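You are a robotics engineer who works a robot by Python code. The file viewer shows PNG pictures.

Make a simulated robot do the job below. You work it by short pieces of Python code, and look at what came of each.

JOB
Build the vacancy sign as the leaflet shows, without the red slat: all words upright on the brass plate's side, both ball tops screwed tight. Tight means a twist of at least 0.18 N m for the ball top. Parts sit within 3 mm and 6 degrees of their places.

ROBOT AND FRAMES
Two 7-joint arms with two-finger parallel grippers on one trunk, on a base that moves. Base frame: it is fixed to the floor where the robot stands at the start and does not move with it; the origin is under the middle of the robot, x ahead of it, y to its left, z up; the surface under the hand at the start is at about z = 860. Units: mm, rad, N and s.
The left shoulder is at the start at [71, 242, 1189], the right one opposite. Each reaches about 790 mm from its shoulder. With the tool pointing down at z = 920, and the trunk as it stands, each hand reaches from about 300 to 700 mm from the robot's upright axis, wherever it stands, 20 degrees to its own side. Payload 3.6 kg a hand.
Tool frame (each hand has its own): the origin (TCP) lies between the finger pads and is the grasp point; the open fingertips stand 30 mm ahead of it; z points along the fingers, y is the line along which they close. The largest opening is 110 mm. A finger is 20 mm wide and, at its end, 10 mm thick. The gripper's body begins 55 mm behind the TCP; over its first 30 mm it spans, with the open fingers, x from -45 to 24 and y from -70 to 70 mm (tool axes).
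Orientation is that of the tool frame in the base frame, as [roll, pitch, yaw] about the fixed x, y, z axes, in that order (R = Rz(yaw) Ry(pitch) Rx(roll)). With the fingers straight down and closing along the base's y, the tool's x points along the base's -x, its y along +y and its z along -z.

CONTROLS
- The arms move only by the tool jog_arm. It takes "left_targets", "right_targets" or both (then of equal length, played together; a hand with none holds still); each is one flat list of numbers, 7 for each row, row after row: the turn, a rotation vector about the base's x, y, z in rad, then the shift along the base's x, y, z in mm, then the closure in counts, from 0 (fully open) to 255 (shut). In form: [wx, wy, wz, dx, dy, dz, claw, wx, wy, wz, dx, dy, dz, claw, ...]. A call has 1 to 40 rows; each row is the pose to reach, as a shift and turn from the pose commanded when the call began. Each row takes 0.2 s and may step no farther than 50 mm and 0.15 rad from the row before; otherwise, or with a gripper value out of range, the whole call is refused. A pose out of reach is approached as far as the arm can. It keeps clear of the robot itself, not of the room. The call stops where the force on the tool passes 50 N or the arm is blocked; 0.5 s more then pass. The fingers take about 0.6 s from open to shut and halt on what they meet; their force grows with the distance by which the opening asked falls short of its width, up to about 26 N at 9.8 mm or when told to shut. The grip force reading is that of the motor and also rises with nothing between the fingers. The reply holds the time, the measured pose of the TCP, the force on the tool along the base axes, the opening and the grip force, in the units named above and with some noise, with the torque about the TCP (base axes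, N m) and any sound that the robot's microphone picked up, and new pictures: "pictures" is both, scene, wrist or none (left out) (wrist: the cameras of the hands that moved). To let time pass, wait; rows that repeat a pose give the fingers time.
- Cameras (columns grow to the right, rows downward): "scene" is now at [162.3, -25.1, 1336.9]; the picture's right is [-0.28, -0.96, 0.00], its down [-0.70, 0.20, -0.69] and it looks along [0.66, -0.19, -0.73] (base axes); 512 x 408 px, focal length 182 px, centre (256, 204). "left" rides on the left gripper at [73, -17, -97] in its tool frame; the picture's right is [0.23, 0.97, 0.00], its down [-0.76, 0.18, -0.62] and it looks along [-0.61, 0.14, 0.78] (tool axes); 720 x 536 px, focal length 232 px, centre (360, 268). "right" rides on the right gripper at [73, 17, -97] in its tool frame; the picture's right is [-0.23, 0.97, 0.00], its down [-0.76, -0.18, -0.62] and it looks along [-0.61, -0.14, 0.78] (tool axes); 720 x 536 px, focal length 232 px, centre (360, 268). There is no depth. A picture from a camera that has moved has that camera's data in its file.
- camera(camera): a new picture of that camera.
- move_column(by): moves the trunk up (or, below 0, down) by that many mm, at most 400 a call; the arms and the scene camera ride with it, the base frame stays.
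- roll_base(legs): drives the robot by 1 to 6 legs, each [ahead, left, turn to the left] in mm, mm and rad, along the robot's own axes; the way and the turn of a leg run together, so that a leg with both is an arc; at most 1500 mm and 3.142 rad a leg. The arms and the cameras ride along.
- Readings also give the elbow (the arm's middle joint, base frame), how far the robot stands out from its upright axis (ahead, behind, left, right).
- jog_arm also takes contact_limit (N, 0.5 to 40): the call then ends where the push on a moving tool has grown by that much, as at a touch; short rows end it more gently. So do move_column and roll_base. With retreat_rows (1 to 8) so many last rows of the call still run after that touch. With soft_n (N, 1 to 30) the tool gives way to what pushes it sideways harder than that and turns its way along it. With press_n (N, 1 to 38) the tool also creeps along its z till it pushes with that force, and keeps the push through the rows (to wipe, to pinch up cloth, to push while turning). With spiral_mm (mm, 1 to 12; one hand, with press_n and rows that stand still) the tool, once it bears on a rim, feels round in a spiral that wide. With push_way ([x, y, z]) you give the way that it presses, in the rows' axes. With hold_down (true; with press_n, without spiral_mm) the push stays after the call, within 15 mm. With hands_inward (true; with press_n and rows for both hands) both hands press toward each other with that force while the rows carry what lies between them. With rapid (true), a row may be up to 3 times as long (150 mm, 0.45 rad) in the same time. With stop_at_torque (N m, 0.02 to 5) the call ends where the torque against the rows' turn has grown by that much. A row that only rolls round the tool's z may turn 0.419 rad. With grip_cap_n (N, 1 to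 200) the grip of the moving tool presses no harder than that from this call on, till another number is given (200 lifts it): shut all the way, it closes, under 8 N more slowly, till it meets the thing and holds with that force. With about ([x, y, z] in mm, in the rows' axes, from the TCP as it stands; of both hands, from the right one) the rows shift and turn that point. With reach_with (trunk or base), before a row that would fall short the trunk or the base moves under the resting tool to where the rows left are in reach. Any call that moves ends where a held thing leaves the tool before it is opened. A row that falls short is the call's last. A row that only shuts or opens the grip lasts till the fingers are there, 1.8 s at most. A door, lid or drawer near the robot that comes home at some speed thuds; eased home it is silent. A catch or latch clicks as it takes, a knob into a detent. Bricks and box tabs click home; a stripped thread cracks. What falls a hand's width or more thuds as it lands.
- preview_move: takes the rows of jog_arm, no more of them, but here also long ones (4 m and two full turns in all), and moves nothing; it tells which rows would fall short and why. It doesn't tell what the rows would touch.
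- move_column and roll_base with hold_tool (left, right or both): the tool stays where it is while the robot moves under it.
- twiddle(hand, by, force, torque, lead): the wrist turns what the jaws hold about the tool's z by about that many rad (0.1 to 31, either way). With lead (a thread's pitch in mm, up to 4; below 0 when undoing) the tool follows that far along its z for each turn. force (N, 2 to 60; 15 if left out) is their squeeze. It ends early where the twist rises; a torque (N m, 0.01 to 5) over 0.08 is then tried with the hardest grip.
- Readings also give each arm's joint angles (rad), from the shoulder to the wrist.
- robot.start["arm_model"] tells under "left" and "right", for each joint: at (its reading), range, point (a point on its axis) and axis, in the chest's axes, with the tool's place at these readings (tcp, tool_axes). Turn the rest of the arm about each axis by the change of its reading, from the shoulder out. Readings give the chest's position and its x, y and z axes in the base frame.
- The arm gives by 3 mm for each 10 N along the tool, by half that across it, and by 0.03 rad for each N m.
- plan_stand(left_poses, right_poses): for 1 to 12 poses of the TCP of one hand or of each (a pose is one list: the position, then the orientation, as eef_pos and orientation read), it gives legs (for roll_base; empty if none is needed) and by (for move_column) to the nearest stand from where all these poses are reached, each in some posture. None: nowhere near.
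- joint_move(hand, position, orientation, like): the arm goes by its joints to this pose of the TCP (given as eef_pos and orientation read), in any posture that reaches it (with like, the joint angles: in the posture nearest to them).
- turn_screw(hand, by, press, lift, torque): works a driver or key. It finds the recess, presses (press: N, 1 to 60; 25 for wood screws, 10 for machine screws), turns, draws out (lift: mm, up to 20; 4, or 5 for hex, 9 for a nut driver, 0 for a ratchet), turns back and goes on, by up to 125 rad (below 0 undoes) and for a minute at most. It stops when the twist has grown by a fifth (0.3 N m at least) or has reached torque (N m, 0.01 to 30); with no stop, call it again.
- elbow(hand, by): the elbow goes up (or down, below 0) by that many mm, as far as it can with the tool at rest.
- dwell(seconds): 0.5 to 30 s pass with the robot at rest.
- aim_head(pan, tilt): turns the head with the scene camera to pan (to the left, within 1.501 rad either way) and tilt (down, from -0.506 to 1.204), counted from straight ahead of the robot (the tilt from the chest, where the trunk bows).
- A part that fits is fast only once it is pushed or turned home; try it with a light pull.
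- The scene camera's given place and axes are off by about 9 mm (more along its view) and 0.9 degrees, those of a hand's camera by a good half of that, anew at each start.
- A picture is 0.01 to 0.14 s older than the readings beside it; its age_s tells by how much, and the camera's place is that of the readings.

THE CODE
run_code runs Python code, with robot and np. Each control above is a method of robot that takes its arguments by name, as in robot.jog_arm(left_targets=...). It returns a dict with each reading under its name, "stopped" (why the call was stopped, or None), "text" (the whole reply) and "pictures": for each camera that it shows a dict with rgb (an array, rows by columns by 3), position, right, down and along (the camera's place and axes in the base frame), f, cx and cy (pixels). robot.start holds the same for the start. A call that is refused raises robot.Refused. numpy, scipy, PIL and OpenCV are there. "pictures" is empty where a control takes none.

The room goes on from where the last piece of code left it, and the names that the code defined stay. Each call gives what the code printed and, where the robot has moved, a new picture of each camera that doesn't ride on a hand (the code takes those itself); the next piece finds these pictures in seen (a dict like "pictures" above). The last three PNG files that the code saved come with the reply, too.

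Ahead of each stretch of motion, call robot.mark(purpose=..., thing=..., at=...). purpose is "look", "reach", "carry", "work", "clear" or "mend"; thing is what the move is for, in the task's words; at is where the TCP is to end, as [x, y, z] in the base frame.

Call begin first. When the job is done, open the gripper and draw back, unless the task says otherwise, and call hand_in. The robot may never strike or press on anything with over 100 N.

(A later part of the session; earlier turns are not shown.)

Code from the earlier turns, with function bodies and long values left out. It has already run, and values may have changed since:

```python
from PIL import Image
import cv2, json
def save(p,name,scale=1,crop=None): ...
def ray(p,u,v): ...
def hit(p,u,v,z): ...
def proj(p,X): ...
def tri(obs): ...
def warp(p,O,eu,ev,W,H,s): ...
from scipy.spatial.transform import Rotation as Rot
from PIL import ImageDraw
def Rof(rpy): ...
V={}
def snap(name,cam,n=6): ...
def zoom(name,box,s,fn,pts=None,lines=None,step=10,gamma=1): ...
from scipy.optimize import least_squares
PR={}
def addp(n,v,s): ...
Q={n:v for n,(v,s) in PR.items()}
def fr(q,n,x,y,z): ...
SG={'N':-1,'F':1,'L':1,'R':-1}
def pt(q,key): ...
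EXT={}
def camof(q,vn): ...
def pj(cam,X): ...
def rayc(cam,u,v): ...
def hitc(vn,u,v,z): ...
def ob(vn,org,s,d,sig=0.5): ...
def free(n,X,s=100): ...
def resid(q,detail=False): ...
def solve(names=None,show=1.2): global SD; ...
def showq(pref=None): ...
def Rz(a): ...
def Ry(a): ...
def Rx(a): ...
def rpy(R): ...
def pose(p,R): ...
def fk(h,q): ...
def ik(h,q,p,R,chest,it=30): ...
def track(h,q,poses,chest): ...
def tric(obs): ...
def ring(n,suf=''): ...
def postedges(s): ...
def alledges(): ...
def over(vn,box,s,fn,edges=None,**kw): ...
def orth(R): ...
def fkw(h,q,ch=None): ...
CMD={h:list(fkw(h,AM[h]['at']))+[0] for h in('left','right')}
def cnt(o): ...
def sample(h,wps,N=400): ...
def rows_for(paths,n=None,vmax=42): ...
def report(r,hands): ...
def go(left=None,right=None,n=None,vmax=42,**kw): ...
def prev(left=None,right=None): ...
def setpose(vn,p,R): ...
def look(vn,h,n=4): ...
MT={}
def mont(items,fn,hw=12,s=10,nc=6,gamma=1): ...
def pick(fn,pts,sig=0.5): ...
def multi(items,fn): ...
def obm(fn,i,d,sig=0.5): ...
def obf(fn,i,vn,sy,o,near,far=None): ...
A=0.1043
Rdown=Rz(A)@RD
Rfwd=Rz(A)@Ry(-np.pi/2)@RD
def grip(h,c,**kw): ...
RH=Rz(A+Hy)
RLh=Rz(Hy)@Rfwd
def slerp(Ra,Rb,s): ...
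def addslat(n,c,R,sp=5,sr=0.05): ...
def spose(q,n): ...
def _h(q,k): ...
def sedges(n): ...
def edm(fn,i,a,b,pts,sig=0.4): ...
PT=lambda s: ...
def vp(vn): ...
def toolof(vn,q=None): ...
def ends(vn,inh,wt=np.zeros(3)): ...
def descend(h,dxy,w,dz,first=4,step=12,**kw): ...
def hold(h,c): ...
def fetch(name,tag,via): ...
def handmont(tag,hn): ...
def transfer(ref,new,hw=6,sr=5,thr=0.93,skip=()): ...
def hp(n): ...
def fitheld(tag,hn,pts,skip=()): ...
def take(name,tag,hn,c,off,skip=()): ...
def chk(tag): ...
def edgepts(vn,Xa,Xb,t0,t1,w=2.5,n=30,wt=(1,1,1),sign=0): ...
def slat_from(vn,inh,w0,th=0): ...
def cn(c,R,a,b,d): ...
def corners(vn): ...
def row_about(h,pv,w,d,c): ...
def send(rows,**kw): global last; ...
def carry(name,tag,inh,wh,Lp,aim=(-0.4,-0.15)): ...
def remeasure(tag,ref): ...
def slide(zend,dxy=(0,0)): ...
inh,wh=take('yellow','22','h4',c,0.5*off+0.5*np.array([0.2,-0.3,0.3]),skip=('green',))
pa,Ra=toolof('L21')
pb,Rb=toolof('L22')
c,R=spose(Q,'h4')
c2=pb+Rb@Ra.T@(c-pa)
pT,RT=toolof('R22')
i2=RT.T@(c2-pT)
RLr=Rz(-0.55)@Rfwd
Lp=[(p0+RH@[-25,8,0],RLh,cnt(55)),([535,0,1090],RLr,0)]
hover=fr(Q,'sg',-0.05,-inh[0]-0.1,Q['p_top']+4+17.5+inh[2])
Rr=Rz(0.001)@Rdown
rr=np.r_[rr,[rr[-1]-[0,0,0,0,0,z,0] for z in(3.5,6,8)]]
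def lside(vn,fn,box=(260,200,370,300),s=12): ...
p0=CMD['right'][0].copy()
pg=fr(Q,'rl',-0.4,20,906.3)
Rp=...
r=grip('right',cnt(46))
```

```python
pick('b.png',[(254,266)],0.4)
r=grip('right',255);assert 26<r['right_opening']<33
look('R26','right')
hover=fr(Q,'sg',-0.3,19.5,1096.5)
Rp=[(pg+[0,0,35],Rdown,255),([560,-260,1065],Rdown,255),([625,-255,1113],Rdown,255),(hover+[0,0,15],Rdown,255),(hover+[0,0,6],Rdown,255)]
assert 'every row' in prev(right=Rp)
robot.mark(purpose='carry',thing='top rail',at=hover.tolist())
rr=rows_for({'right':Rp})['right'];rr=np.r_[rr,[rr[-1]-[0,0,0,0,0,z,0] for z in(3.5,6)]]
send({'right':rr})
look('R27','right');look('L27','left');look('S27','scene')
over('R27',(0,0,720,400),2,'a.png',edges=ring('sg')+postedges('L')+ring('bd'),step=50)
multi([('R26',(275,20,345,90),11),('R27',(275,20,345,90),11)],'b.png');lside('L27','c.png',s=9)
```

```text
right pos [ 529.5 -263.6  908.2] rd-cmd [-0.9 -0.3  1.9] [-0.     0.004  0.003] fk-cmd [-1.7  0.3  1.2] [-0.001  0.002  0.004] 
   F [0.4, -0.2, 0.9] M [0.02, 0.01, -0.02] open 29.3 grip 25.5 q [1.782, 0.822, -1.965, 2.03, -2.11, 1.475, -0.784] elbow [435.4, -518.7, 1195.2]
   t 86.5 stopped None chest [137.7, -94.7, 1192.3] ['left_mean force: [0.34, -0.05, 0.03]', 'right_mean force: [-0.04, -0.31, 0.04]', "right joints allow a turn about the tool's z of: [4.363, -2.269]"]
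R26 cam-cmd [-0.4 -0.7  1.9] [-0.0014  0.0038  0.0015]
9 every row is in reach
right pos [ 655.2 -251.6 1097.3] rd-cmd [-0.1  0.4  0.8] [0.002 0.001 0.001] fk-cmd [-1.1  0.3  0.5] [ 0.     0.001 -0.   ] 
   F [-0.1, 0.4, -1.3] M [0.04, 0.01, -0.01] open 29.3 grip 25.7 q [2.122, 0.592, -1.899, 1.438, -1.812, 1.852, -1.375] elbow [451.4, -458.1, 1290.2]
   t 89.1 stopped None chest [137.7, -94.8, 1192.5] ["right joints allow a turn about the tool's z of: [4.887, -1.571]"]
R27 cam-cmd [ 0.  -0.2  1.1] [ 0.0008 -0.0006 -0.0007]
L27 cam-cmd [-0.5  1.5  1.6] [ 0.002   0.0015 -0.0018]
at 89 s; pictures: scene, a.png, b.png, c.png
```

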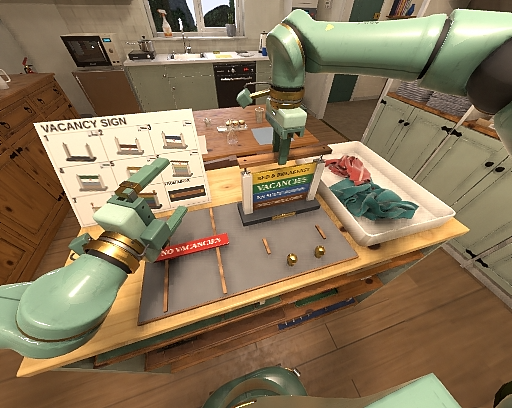

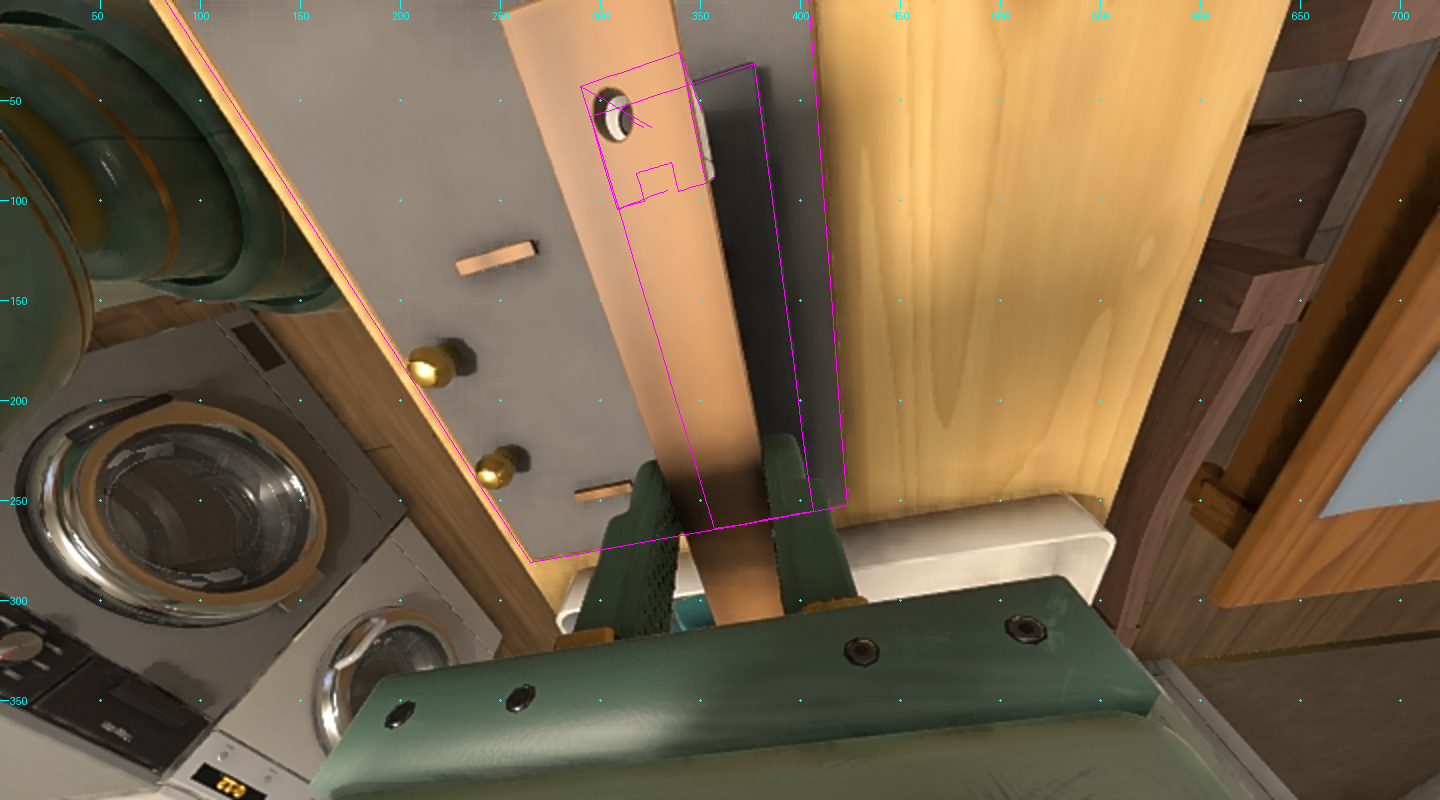

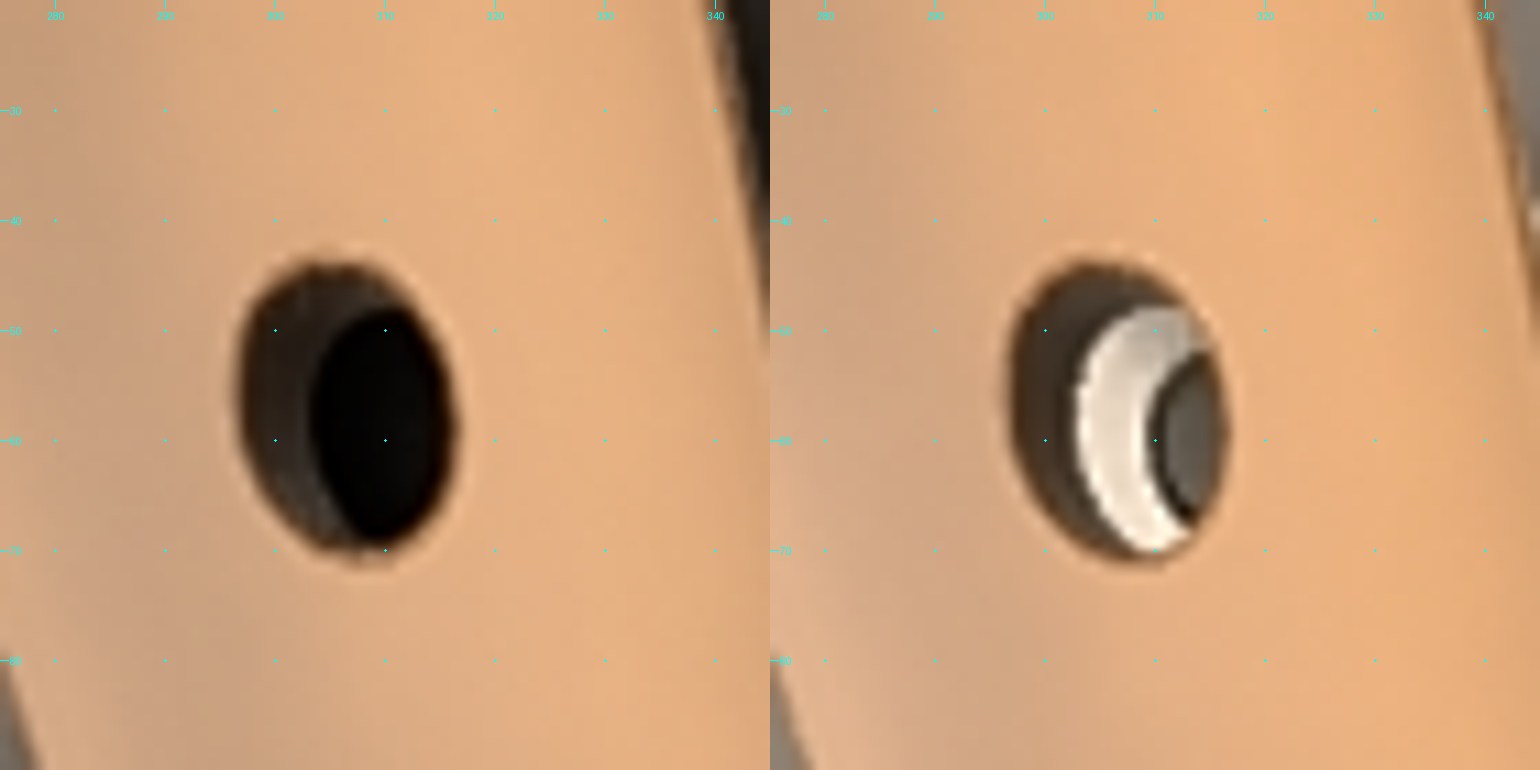

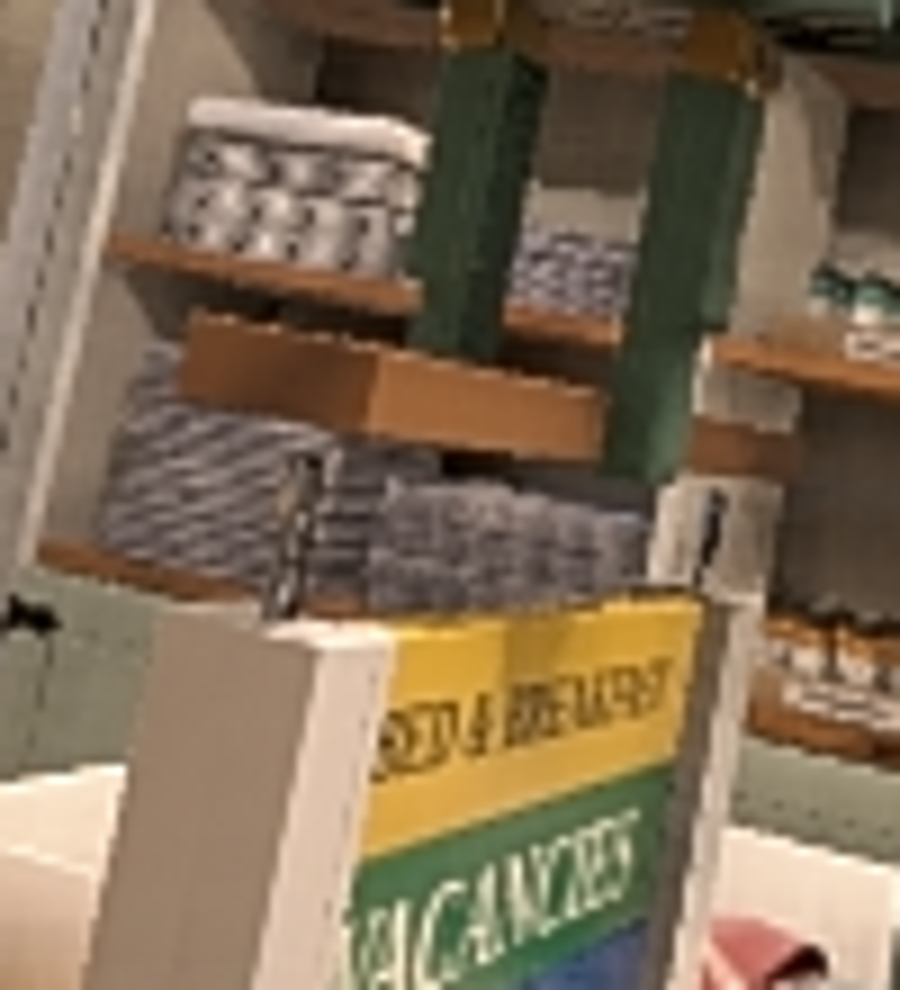

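```python
def circ(vn,pts,z,r=None):
    X=np.array([hitc(vn,u,v,z)[:2] for u,v in pts])
    s=least_squares(lambda p:np.linalg.norm(X-p[:2],axis=1)-(r or p[2]),[*X.mean(0)+[1,0],4]);return s.x[:2],(r or s.x[2]),np.abs(s.fun).max()
def px(fn,i,pts): vn,o,s=MT[fn][i];return np.array(o)+np.array(pts)/s
def insg(xy): return Rz(-Q['sg_a'])[:2,:2]@(np.array(xy[:2])-[Q['sg_x'],Q['sg_y']])
top=px('b.png',1,[(1005,390),(1100,261),(1229,430),(1130,565),(1030,295),(1190,300),(1045,515),(1200,530)]);bot=px('b.png',1,[(1075,420),(1100,337),(1160,305),(1100,510),(1130,547)]);st=px('b.png',1,[(1147,430),(1170,372),(1205,351),(1165,497),(1190,524)])
pT,RT=toolof('R27');zt=pT[2]-(toolof('R26')[0][2]-Q['rl_z']);print(pT,zt)
for n,pp,z,r in(('top',top,zt,None),('bot',bot,zt-12,4.1),('stud',st,1064,3.0),('stud',st,1064,None)):
    cc,rr_,er=circ('R27',pp,z,r);print(n,np.round(insg(cc),2),round(rr_,2),round(er,2))
# rail edges and yaw
for s in(-1,1):
    U,o=edgepts('R27',fr(Q,'sg',s*15,100,zt),fr(Q,'sg',s*15,40,zt),0.15,0.95,w=5,wt=(1,0,-1))
    X=np.array([insg(hitc('R27',u,v,zt)) for u,v in U]);f=np.polyfit(X[:,1],X[:,0],1);print('edge',s,np.round(f,4),np.round(np.polyval(f,[109,-109]),2))
print('tool rot',Rot.from_matrix(RT@Rdown.T).as_rotvec(),insg(pT))
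mont([('R27',k) for k in['sg.FL','post.L.F.in.top','bd.NR','bd.FR']],'a.png',hw=14,s=12,nc=4,gamma=0.7)
```

```text
[ 655.24884349 -251.89606884 1097.4687079 ] 1080.1024186085824
top [ -0.8  109.13] 3.98 0.15
bot [ -0.47 109.05] 4.1 0.16
stud [  0.51 108.93] 3.0 0.13
stud [  0.22 109.07] 2.77 0.05
edge -1 [-5.50000e-03 -1.54346e+01] [-16.03 -14.84]
edge 1 [1.90000e-03 1.47356e+01] [14.95 14.53]
tool rot [0.00134858 0.00011221 0.00011241] [-0.3125513  19.56820272]
at 89 s; pictures: a.png
```

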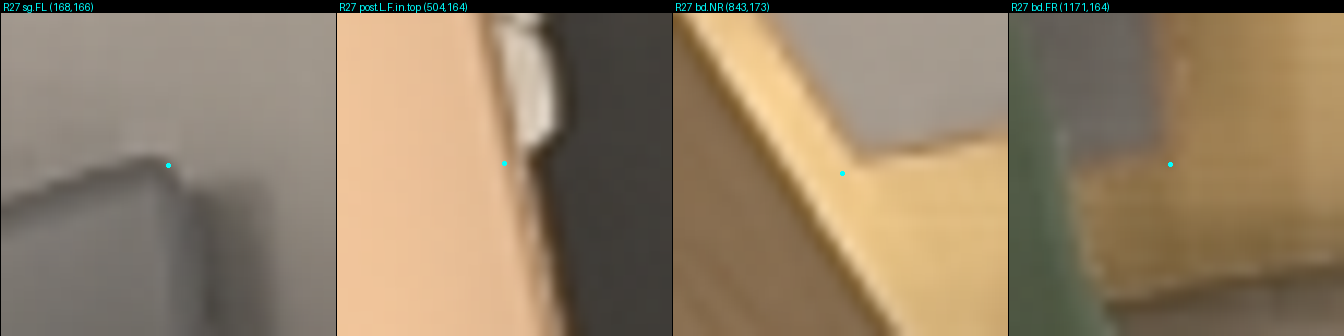

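```python
robot.mark(purpose='carry',thing='top rail',at=[656,-252,1069.5])
d=Rz(A)@[0.8,-0.05,0];send({'right':[[0,0,-0.0015,d[0],d[1],-2.5,255]]})
look('R28','right');multi([('R27',(285,35,335,80),15),('R28',(285,35,335,80),15)],'b.png')
pT,RT=toolof('R28');print('tool rot',Rot.from_matrix(RT@Rdown.T).as_rotvec(),insg(pT),pT[2])
```

```text
right pos [ 655.2 -251.3 1094.8] rd-cmd [-0.9  0.6  0.8] [0.002 0.001 0.002] fk-cmd [-1.   0.7  0.8] [0.    0.001 0.002] 
   F [-0.5, -0.5, -0.7] M [-0.01, 0.0, 0.01] open 29.3 grip 26.1 q [2.117, 0.59, -1.899, 1.435, -1.813, 1.848, -1.375] elbow [450.9, -455.9, 1291.8]
   t 89.7 stopped None chest [137.8, -94.7, 1192.5] ["right joints allow a turn about the tool's z of: [4.887, -1.571]"]
R28 cam-cmd [-1.1 -1.1  2.4] [-0.0008  0.0023  0.0002]
tool rot [ 0.00054269  0.00154547 -0.00018066] [-0.50112554 19.31107902] 1095.592163665286
at 90 s; pictures: scene, b.png
```

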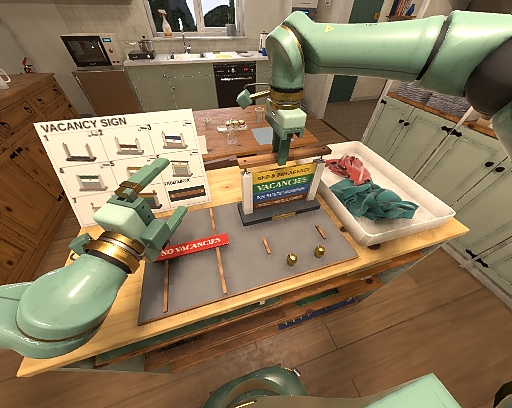

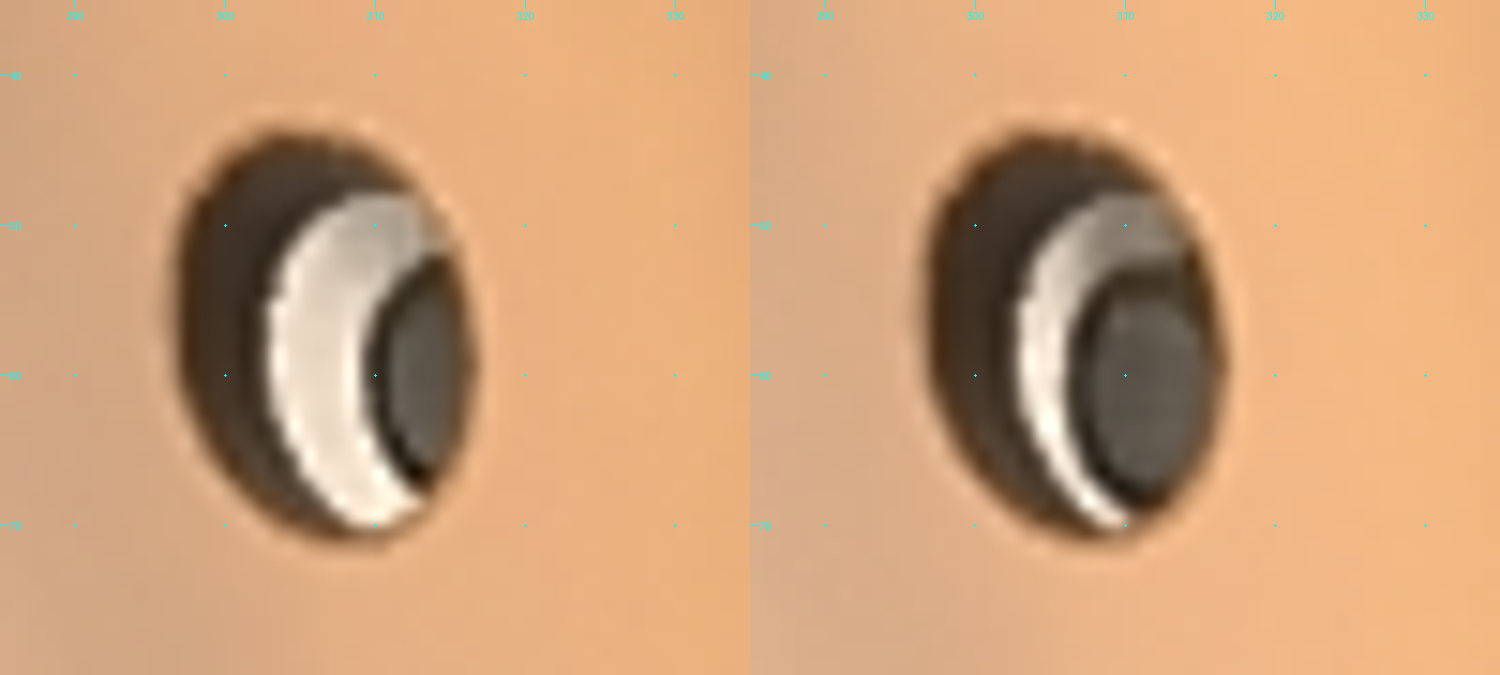

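```python
slide(1068.8,(-0.2,-0.15));chk('29');look('L29','left');look('R29','right');lside('L29','b.png',s=9);zoom('R29',(260,10,360,110),9,'a.png')
```

```text
right pos [ 656.9 -251.  1070. ] rd-cmd [1.  1.1 1.2] [0.001 0.001 0.   ] fk-cmd [-0.3  0.9  0.6] [-0.     0.002  0.001] 
   F [-2.1, -1.0, 0.0] M [0.0, 0.07, 0.02] open 29.3 grip 26.7 q [2.068, 0.599, -1.899, 1.456, -1.827, 1.796, -1.335] elbow [456.9, -459.1, 1274.5]
   t 91.6 stopped None chest [137.5, -94.7, 1192.5] ["right joints allow a turn about the tool's z of: [4.712, -1.571]"]
L29 cam-cmd [-0.6  1.5  1.6] [ 0.0019  0.0013 -0.0017]
R29 cam-cmd [0.2 0.1 1.8] [-0.0007  0.0007  0.0003]
at 92 s; pictures: scene, c.png, b.png, a.png
```

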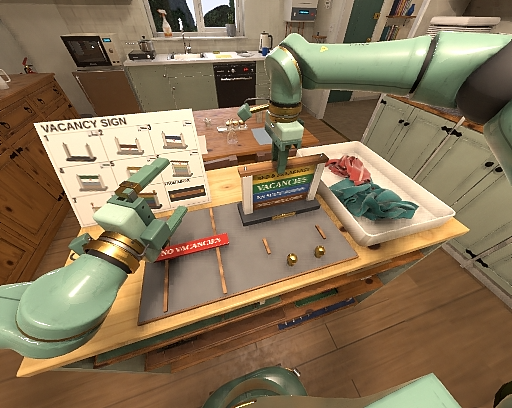

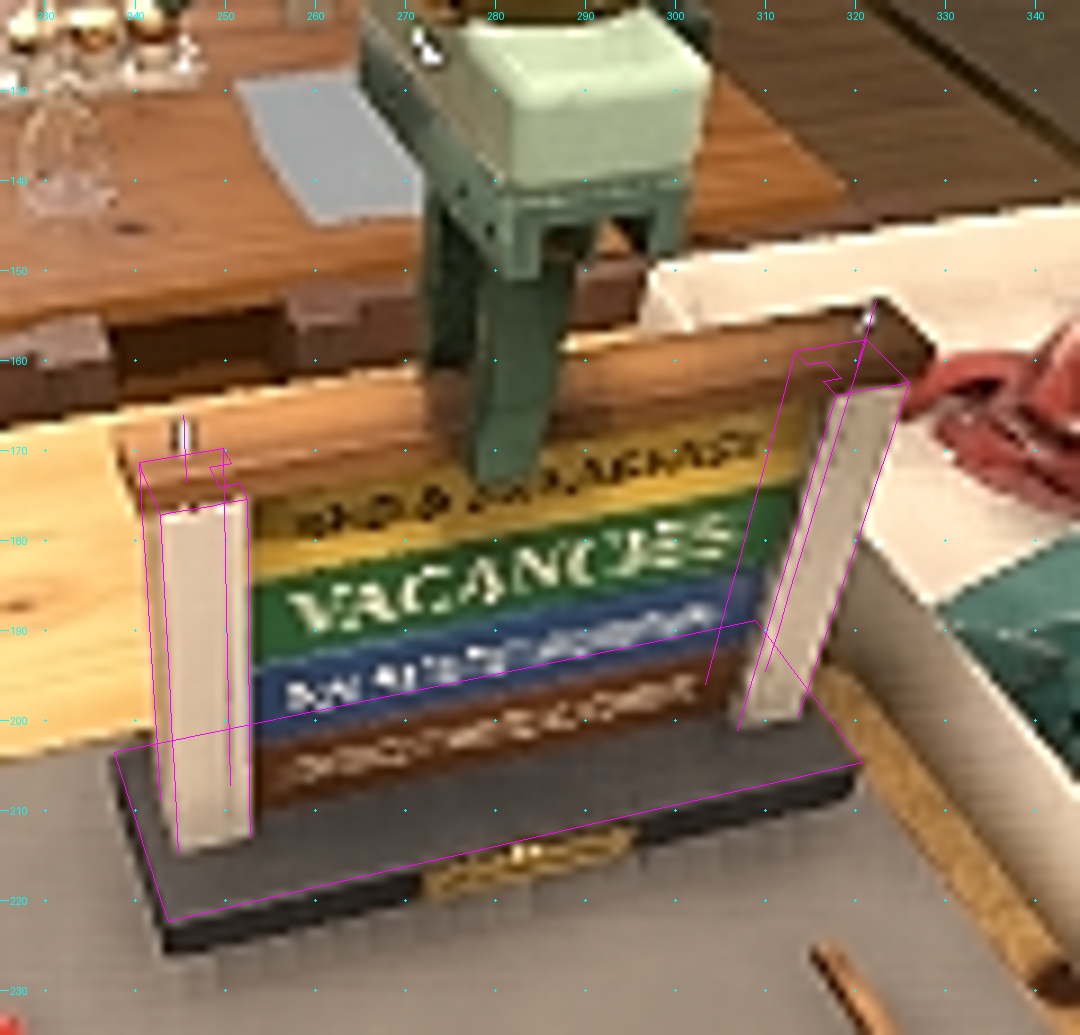

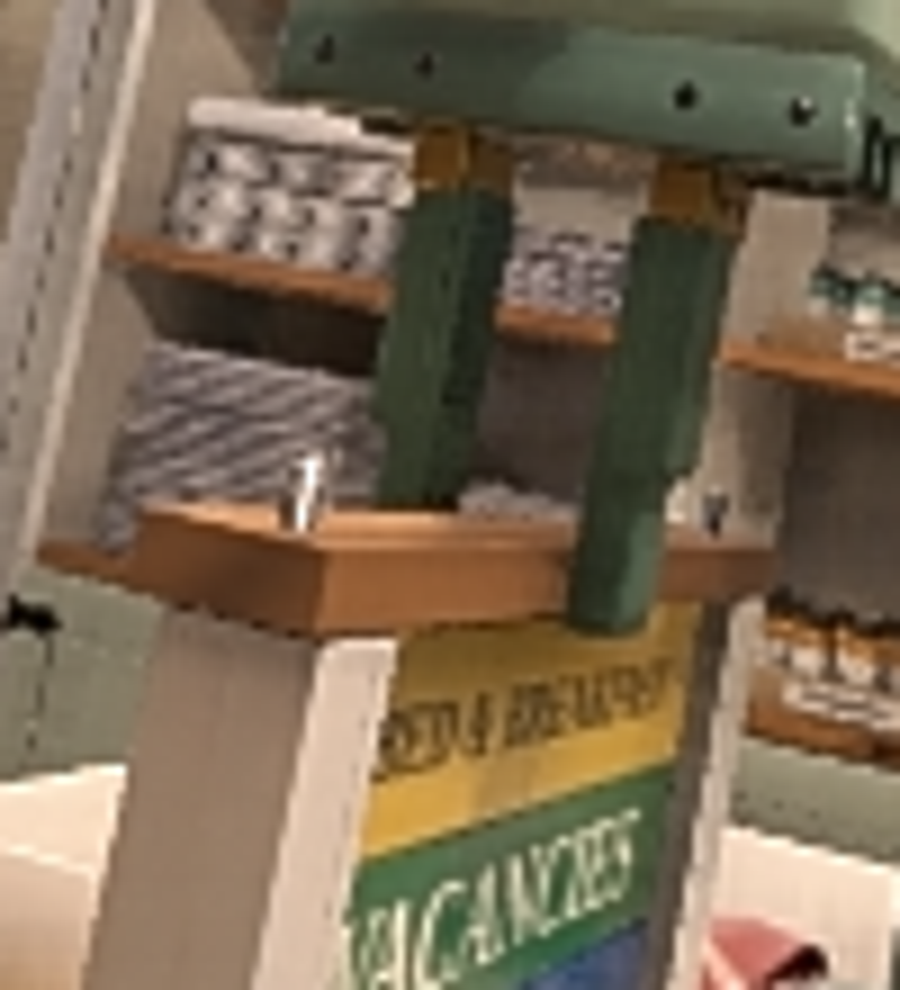

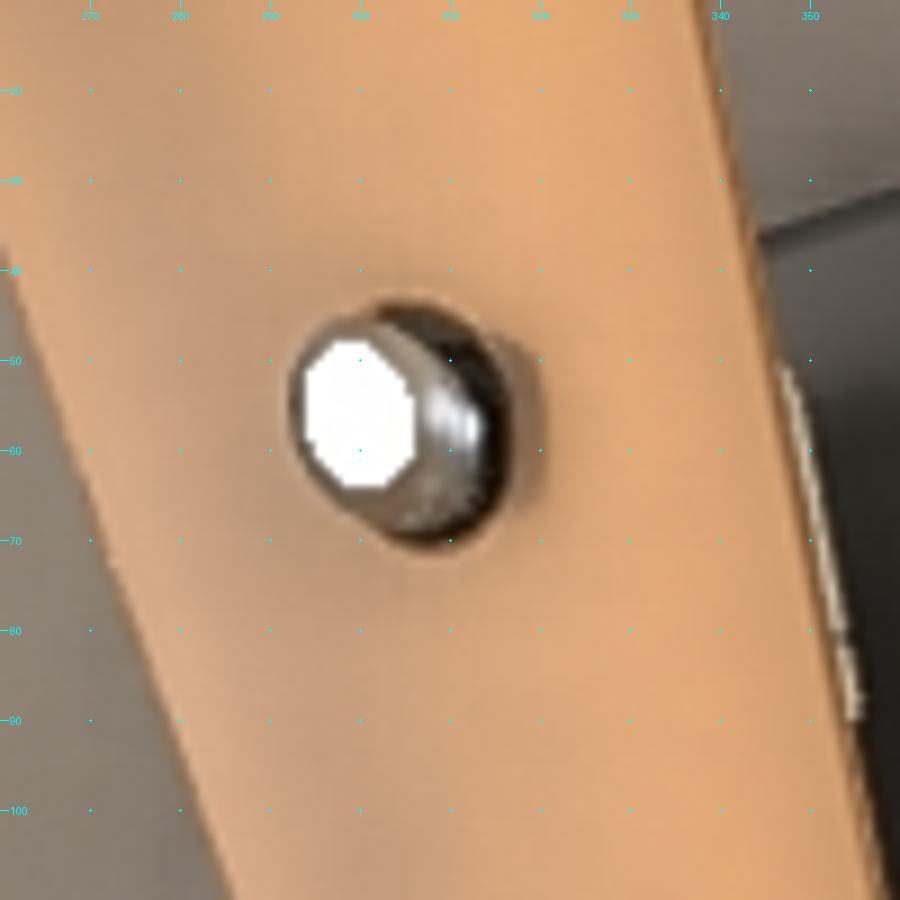

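```python
def aimview(vn,X,half=25,s=10):
    cam=camof(Q,vn);d=np.array(X)-cam[0];D=np.linalg.norm(d);d/=D;eu=np.cross(d,[0,0,1]);eu/=np.linalg.norm(eu);ev=np.cross(d,eu)
    g=(np.arange(2*half*s)+.5)/s-half;uu,vv=np.meshgrid(g,g);q=pj(cam,np.array(X)+uu[...,None]*eu+vv[...,None]*ev).astype(np.float32)-.5
    im=Image.fromarray(cv2.remap(V[vn]['rgb'].astype(np.uint8),q[...,0],q[...,1],cv2.INTER_CUBIC))
    def to(Y): Y=np.array(Y)-cam[0];k=D/(Y@d);return np.stack([(Y@eu*k+half)*s,(Y@ev*k+half)*s],-1)
    return im,to,np.degrees(np.arcsin(-d[2]))
def aimm(items,fn,half=25,s=10,prof=None,nc=3):
    w=2*half*s;o=Image.new('RGB',(w*nc,w*int(np.ceil(len(items)/nc))))
    for i,(vn,X) in enumerate(items):
        im,to,el=aimview(vn,X,half,s);d=ImageDraw.Draw(im);d.text((3,3),f'{vn} el {el:.0f}',fill=(0,255,255))
        for a in range(0,w,5*s):
            for b in range(0,w,5*s): d.point((a,b),fill=(0,255,255))
        d.ellipse([w/2-2,w/2-2,w/2+2,w/2+2],fill=(0,255,255))
        if prof is not None:
            from scipy.spatial import ConvexHull
            t=np.linspace(0,2*np.pi,60)
            for part in prof:
                U=np.concatenate([to(np.array(X)+np.c_[r*np.cos(t),r*np.sin(t),z+0*t]) for r,z in part]);U=U[ConvexHull(U).vertices];d.line([tuple(u) for u in np.r_[U,U[:1]]],fill=(255,0,255))
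        o.paste(im,((i%nc)*w,(i//nc)*w))
    o.save(fn)
solve(vp('R25'),show=1.3)
bL,bR=pt(Q,'ballL'),pt(Q,'ballR')
aimm([('R25',bL),('R8',bL),('R15',bL),('R8',bR),('R15',bR),('L0',bR),('L1',bL),('R24',bL),('R24',bR)],'a.png')
```

```text
cost 293.9 n 891
at 92 s; pictures: a.png
```

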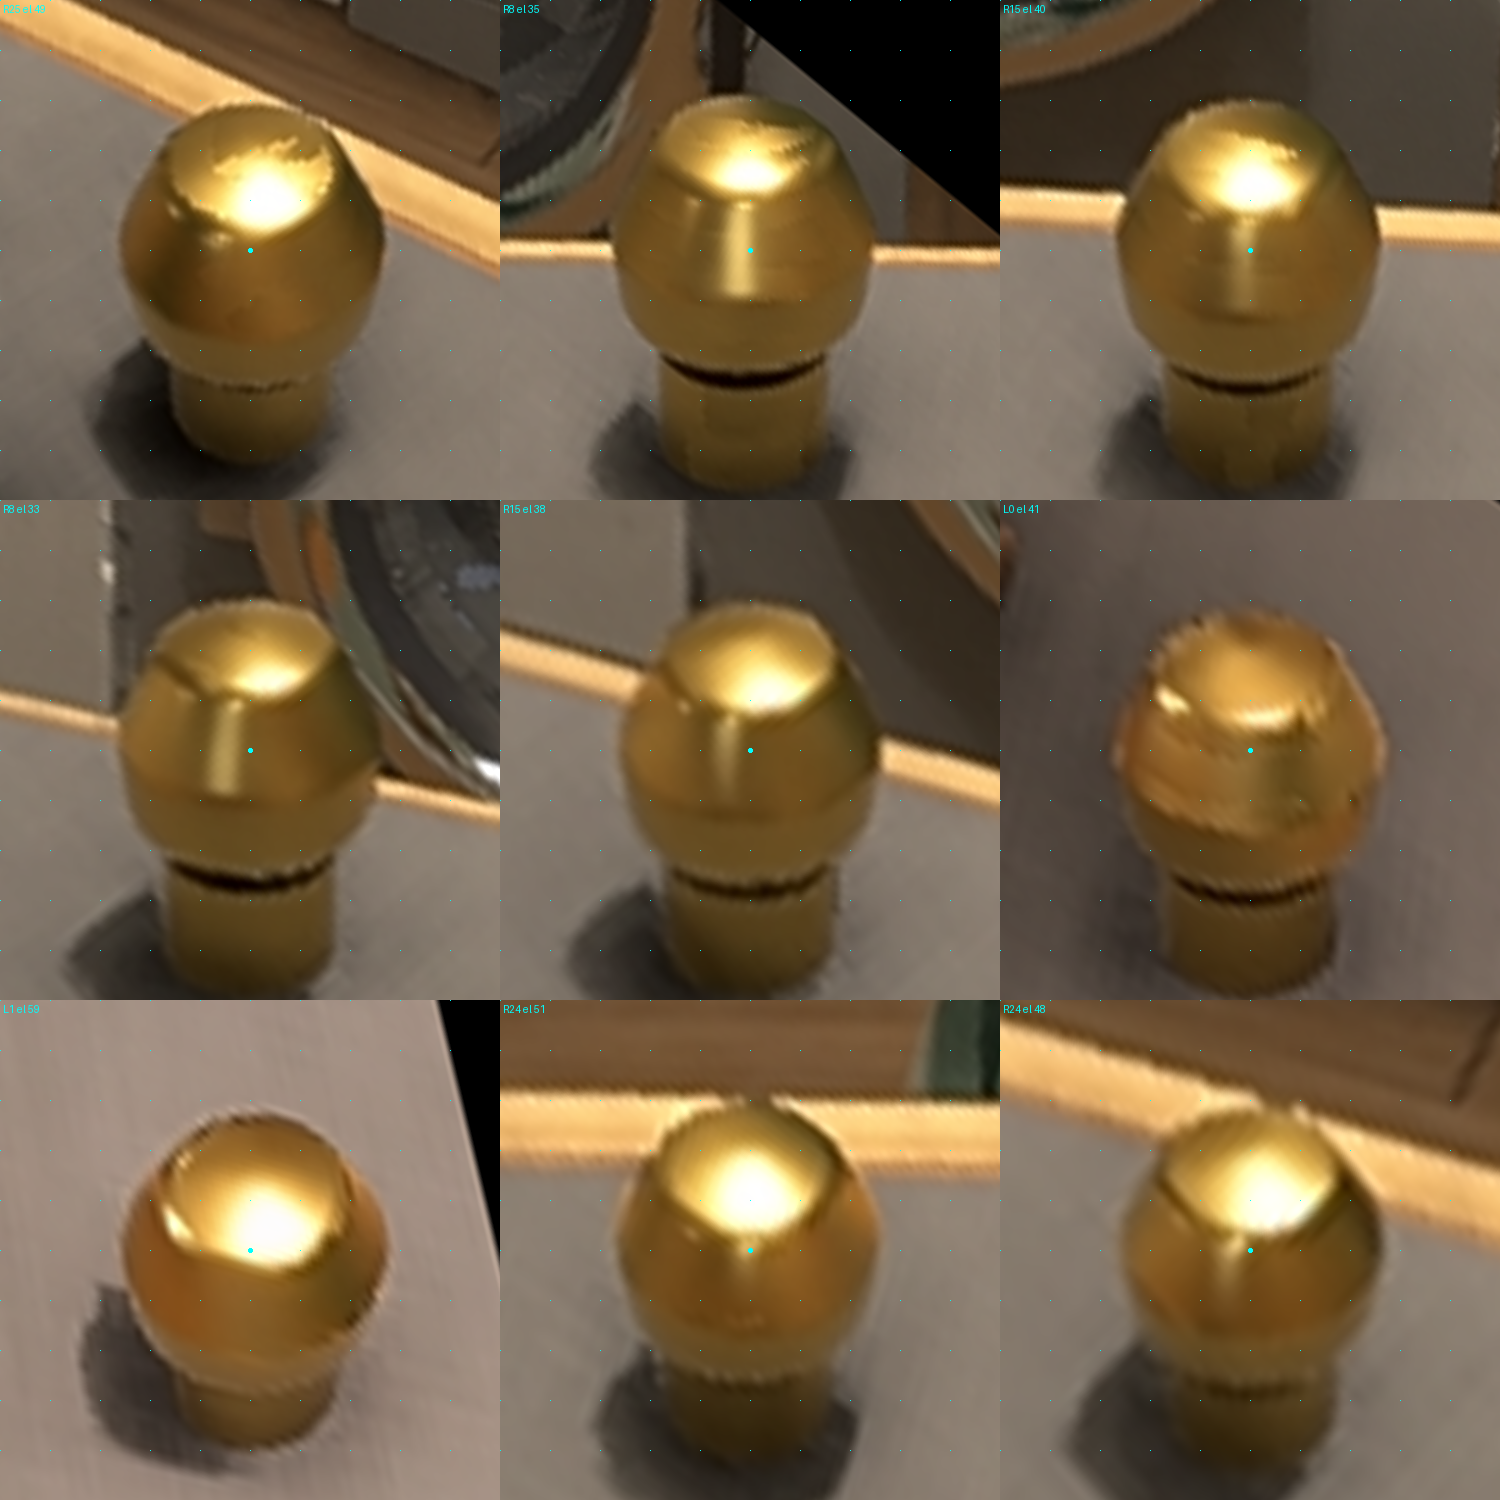

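```python
p0=CMD['right'][0].copy();pg=np.array([464.9,-250.9,914.5])
Rp=[(p0+[0,0,24],Rdown,cnt(46)),([590,-252,1100],Rdown,cnt(44)),(pg+[15,0,90],Rdown,cnt(40)),(pg+[0,0,28],Rdown,cnt(40)),(pg,Rdown,cnt(40))]
assert 'every row' in prev(right=Rp)
robot.mark(purpose='clear',thing='top rail',at=(p0+[0,0,24]).tolist())
r=grip('right',cnt(46));assert r['right_opening']>40
look('R30','right')
robot.mark(purpose='reach',thing='left ball top',at=pg.tolist())
go(right=Rp,vmax=38)
look('R31','right');look('L31','left');look('S31','scene')
PROF=[[(4,12.6),(8.7,10.3),(13.1,0),(10.3,-8.3),(7,-11.5)],[(9,-13.5),(9,-25)]]
bL=np.array([464.5,-251.3,897.3]);bR=np.array([472.5,-331.2,897.3])
aimm([('R31',bL),('R25',bL),('R8',bL)],'b.png',prof=PROF);save(V['R31'],'a.png',2);lside('L31','c.png',s=8)
pT,RT=toolof('R31');print(RT.T@(bL-pT))
```

```text
12 every row is in reach
right pos [ 657.3 -250.7 1069.8] rd-cmd [1.4 1.4 1. ] [0.001 0.001 0.   ] fk-cmd [0.2 0.5 0.8] [-0.     0.001 -0.001] 
   F [1.1, 0.5, 0.9] M [-0.01, -0.03, 0.01] open 46.0 grip 0.0 q [2.068, 0.599, -1.899, 1.454, -1.827, 1.796, -1.335] elbow [455.9, -460.2, 1276.9]
   t 92.4 stopped None chest [137.8, -94.7, 1192.5] ['left_mean force: [0.23, 0.28, 0.08]', 'right_mean force: [-0.03, -0.13, -0.02]', "right joints allow a turn about the tool's z of: [4.712, -1.571]"]
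R30 cam-cmd [0.5 0.4 1.6] [-0.0009  0.0015 -0.    ]
right pos [ 465.  -250.4  914.9] rd-cmd [0.1 0.5 0.4] [-0.003  0.005 -0.001] fk-cmd [-0.1  1.2 -0.3] [ 0.001  0.004 -0.   ] 
   F [0.7, 0.1, 0.2] M [0.01, -0.01, 0.0] open 40.0 grip 0.0 q [1.801, 0.833, -1.991, 2.264, -2.189, 1.497, -0.559] elbow [432.5, -522.8, 1198.1]
   t 95.4 stopped None chest [137.7, -94.8, 1192.7] ["right joints allow a turn about the tool's z of: [4.189, -2.618]"]
R31 cam-cmd [1.5 0.5 0.5] [-0.0012  0.004  -0.002 ]
L31 cam-cmd [-0.4  1.4  1.6] [ 0.0021  0.0018 -0.0018]
[-0.76492405 -1.18208041 17.67026857]
at 95 s; pictures: scene, b.png, a.png, c.png
```

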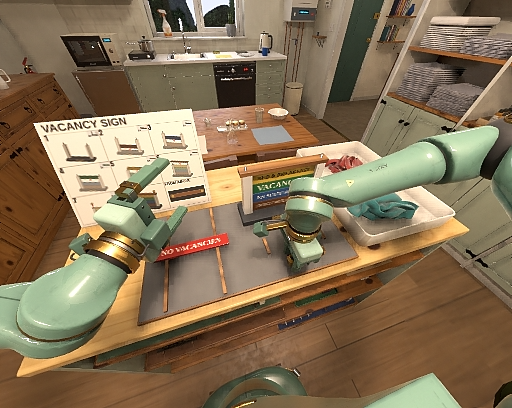

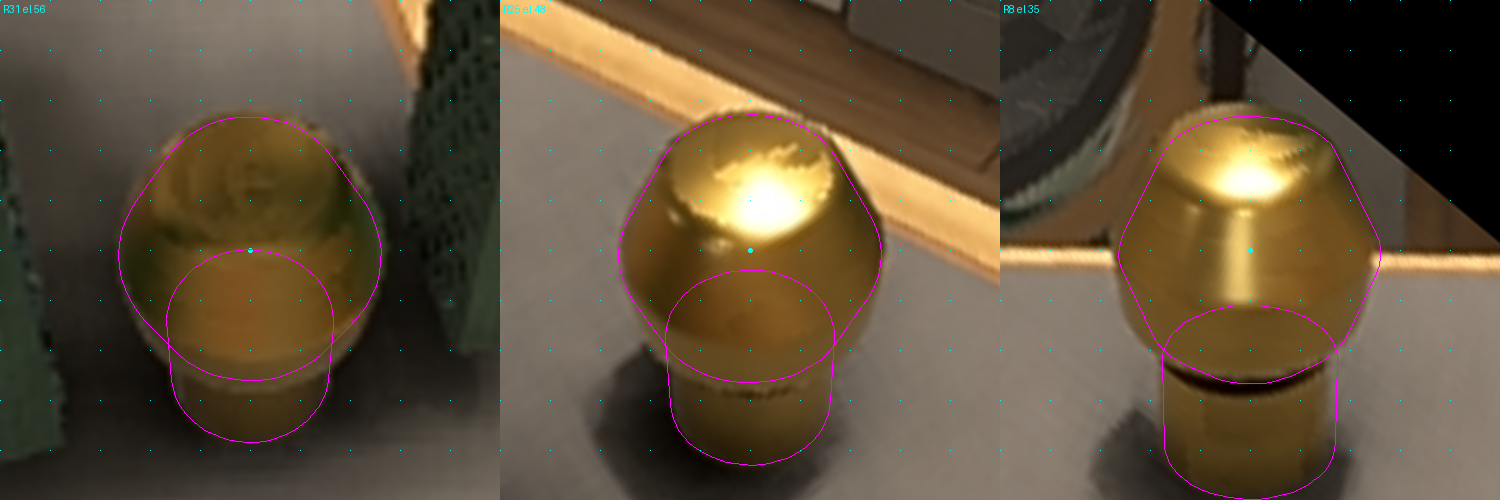

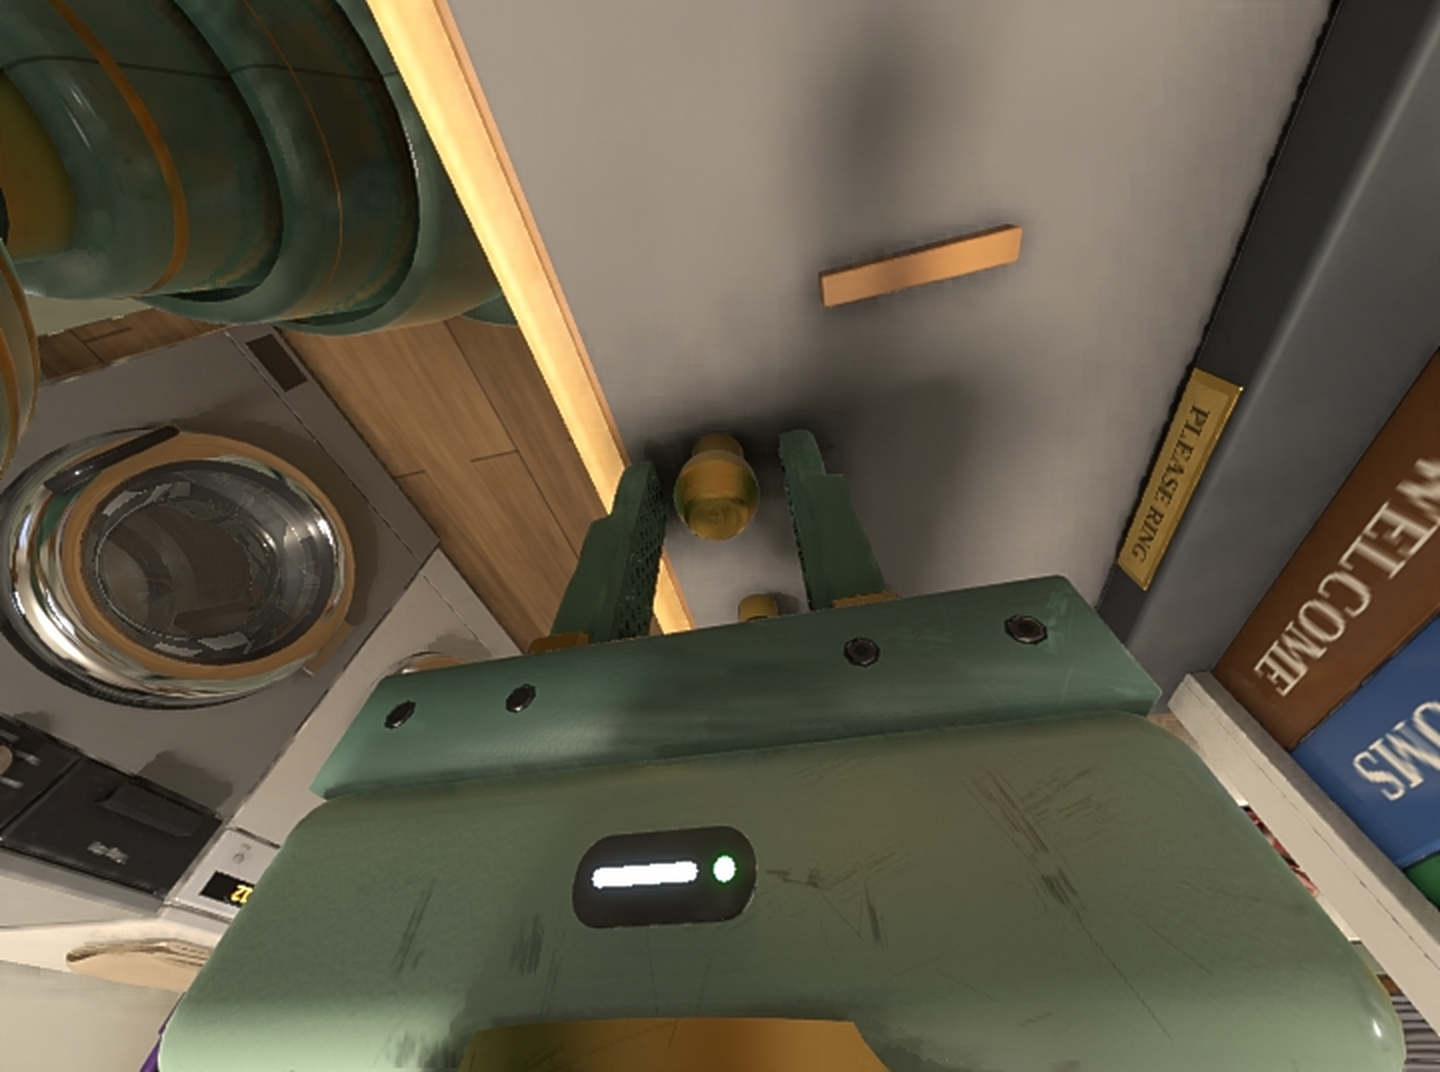

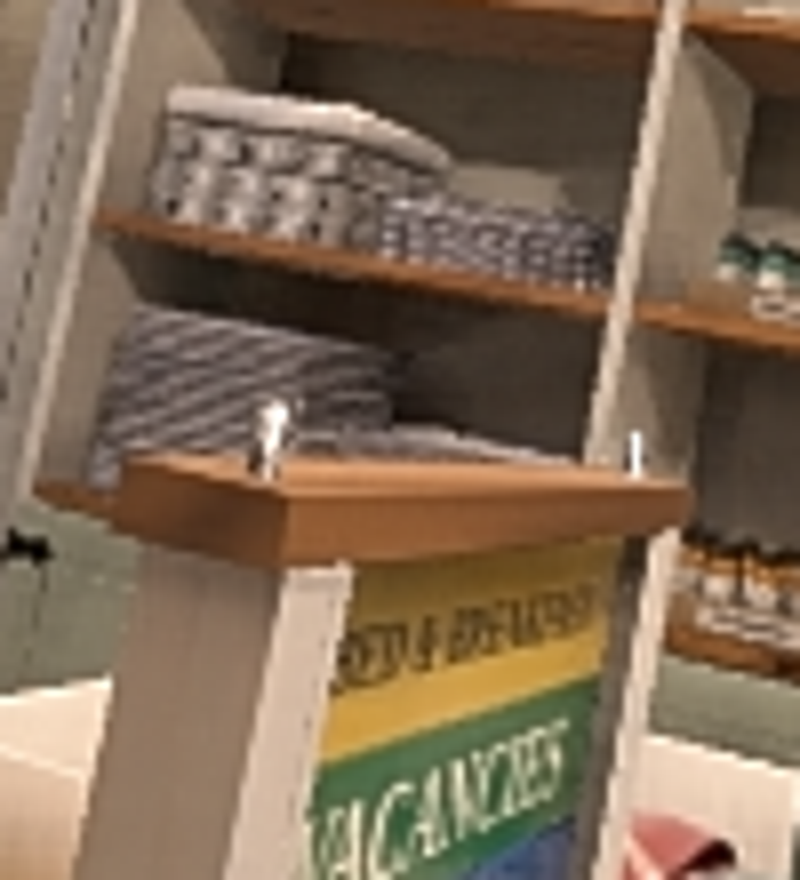

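```python
d=Rz(A)@[-0.9,-0.6,0];send({'right':[[0,0,0,d[0],d[1],0,cnt(31)]]})
r=grip('right',255);assert 22<r['right_opening']<28
look('R32','right')
p0=CMD['right'][0].copy();hover=fr(Q,'sg',-0.2,Q['hs']-0.1,1111)
Rp=[(p0+[0,0,35],Rdown,255),([520,-222,1060],Rdown,255),([615,-176,1126],Rdown,255),(hover+[0,0,15],Rdown,255),(hover+[0,0,6],Rdown,255)]
assert 'every row' in prev(right=Rp)
robot.mark(purpose='carry',thing='left ball top',at=hover.tolist())
rr=rows_for({'right':Rp})['right'];rr=np.r_[rr,[rr[-1]-[0,0,0,0,0,z,0] for z in(3.5,6)]]
send({'right':rr})
look('R33','right');look('L33','left');look('S33','scene')
def intool(vn,v): p,R=toolof(vn);return p+R@np.array(v)
aimm([('R32',intool('R32',[0,0,17.6])),('R33',intool('R33',[0,0,17.6])),('L33',intool('R33',[0,0,30]))],'b.png',prof=PROF)
addp('r2_x',Q['sg_x'],1);addp('r2_y',Q['sg_y'],1);addp('r2_a',A,0.005);addp('r2_z',1053.2,0.7)
for k in'xyaz': Q['r2_'+k]=PR['r2_'+k][0]
EXT['r2']=lambda q,k: fr(q,'r2',0,SG[k[1][1]]*q['hs'],q['r2_z']) if k[1][0]=='H' else fr(q,'r2',SG[k[1][0]]*q['rl_W']/2,SG[k[1][1]]*q['rl_L']/2,q['p_top'] if len(k)>2 else q['r2_z'])
mont([('R30',k) for k in['r2.NL','r2.HL','stud.L.top']]+[('R33',k) for k in['r2.NL','r2.FL','r2.NL.b','r2.FL.b','post.L.N.out.bot','post.L.F.out.bot','sg.NL','sg.FL','red.NR','red.FR']],'a.png',hw=15,s=10,nc=5)
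save(V['R33'],'c.png',2)
```

```text
right pos [ 465.  -248.9  915. ] rd-cmd [0.9 2.7 0.5] [-0.     0.004 -0.001] fk-cmd [0.  1.1 0.5] [0.002 0.003 0.   ] 
   F [-0.2, -0.5, -0.1] M [0.0, 0.0, 0.02] open 31.1 grip 0.1 q [1.803, 0.838, -1.991, 2.269, -2.189, 1.497, -0.56] elbow [429.7, -522.1, 1199.3]
   t 96.0 stopped None chest [137.5, -94.7, 1192.7] ["right joints allow a turn about the tool's z of: [4.189, -2.618]"]
right pos [ 464.2 -250.1  916.3] rd-cmd [0.1 1.5 1.8] [-0.  0. -0.] fk-cmd [-0.4  1.1  0.1] [-0.001 -0.    -0.001] 
   F [-0.5, 0.3, 1.6] M [0.01, 0.0, 0.02] open 25.0 grip 25.9 q [1.803, 0.836, -1.993, 2.272, -2.196, 1.499, -0.553] elbow [428.9, -523.2, 1199.7]
   t 96.6 stopped None chest [137.4, -94.8, 1192.8] ['left_mean force: [0.19, -0.22, 0.15]', 'right_mean force: [-0.32, -0.16, 0.38]', "right joints allow a turn about the tool's z of: [4.189, -2.618]"]
R32 cam-cmd [ 0.6 -0.9  2.1] [-0.0021  0.0004 -0.0014]
10 every row is in reach
right pos [ 647.  -162.9 1112.6] rd-cmd [ 1.  -0.1  1.6] [-0.  0. -0.] fk-cmd [-0.2  1.4  1.3] [ 0. -0. -0.] 
   F [-0.5, -0.3, -1.1] M [-0.04, 0.01, 0.03] open 25.0 grip 26.1 q [2.11, 0.37, -1.841, 1.33, -1.785, 1.878, -1.265] elbow [471.1, -389.7, 1300.0]
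   t 99.3 stopped None chest [137.8, -94.6, 1192.7] ["right joints allow a turn about the tool's z of: [4.363, -1.745]"]
R33 cam-cmd [1.1 0.7 2.7] [-0.0012 -0.0007 -0.0015]
L33 cam-cmd [ 0.9 -0.   1.4] [ 0.001   0.0007 -0.0038]
at 99 s; pictures: scene, b.png, a.png, c.png
```

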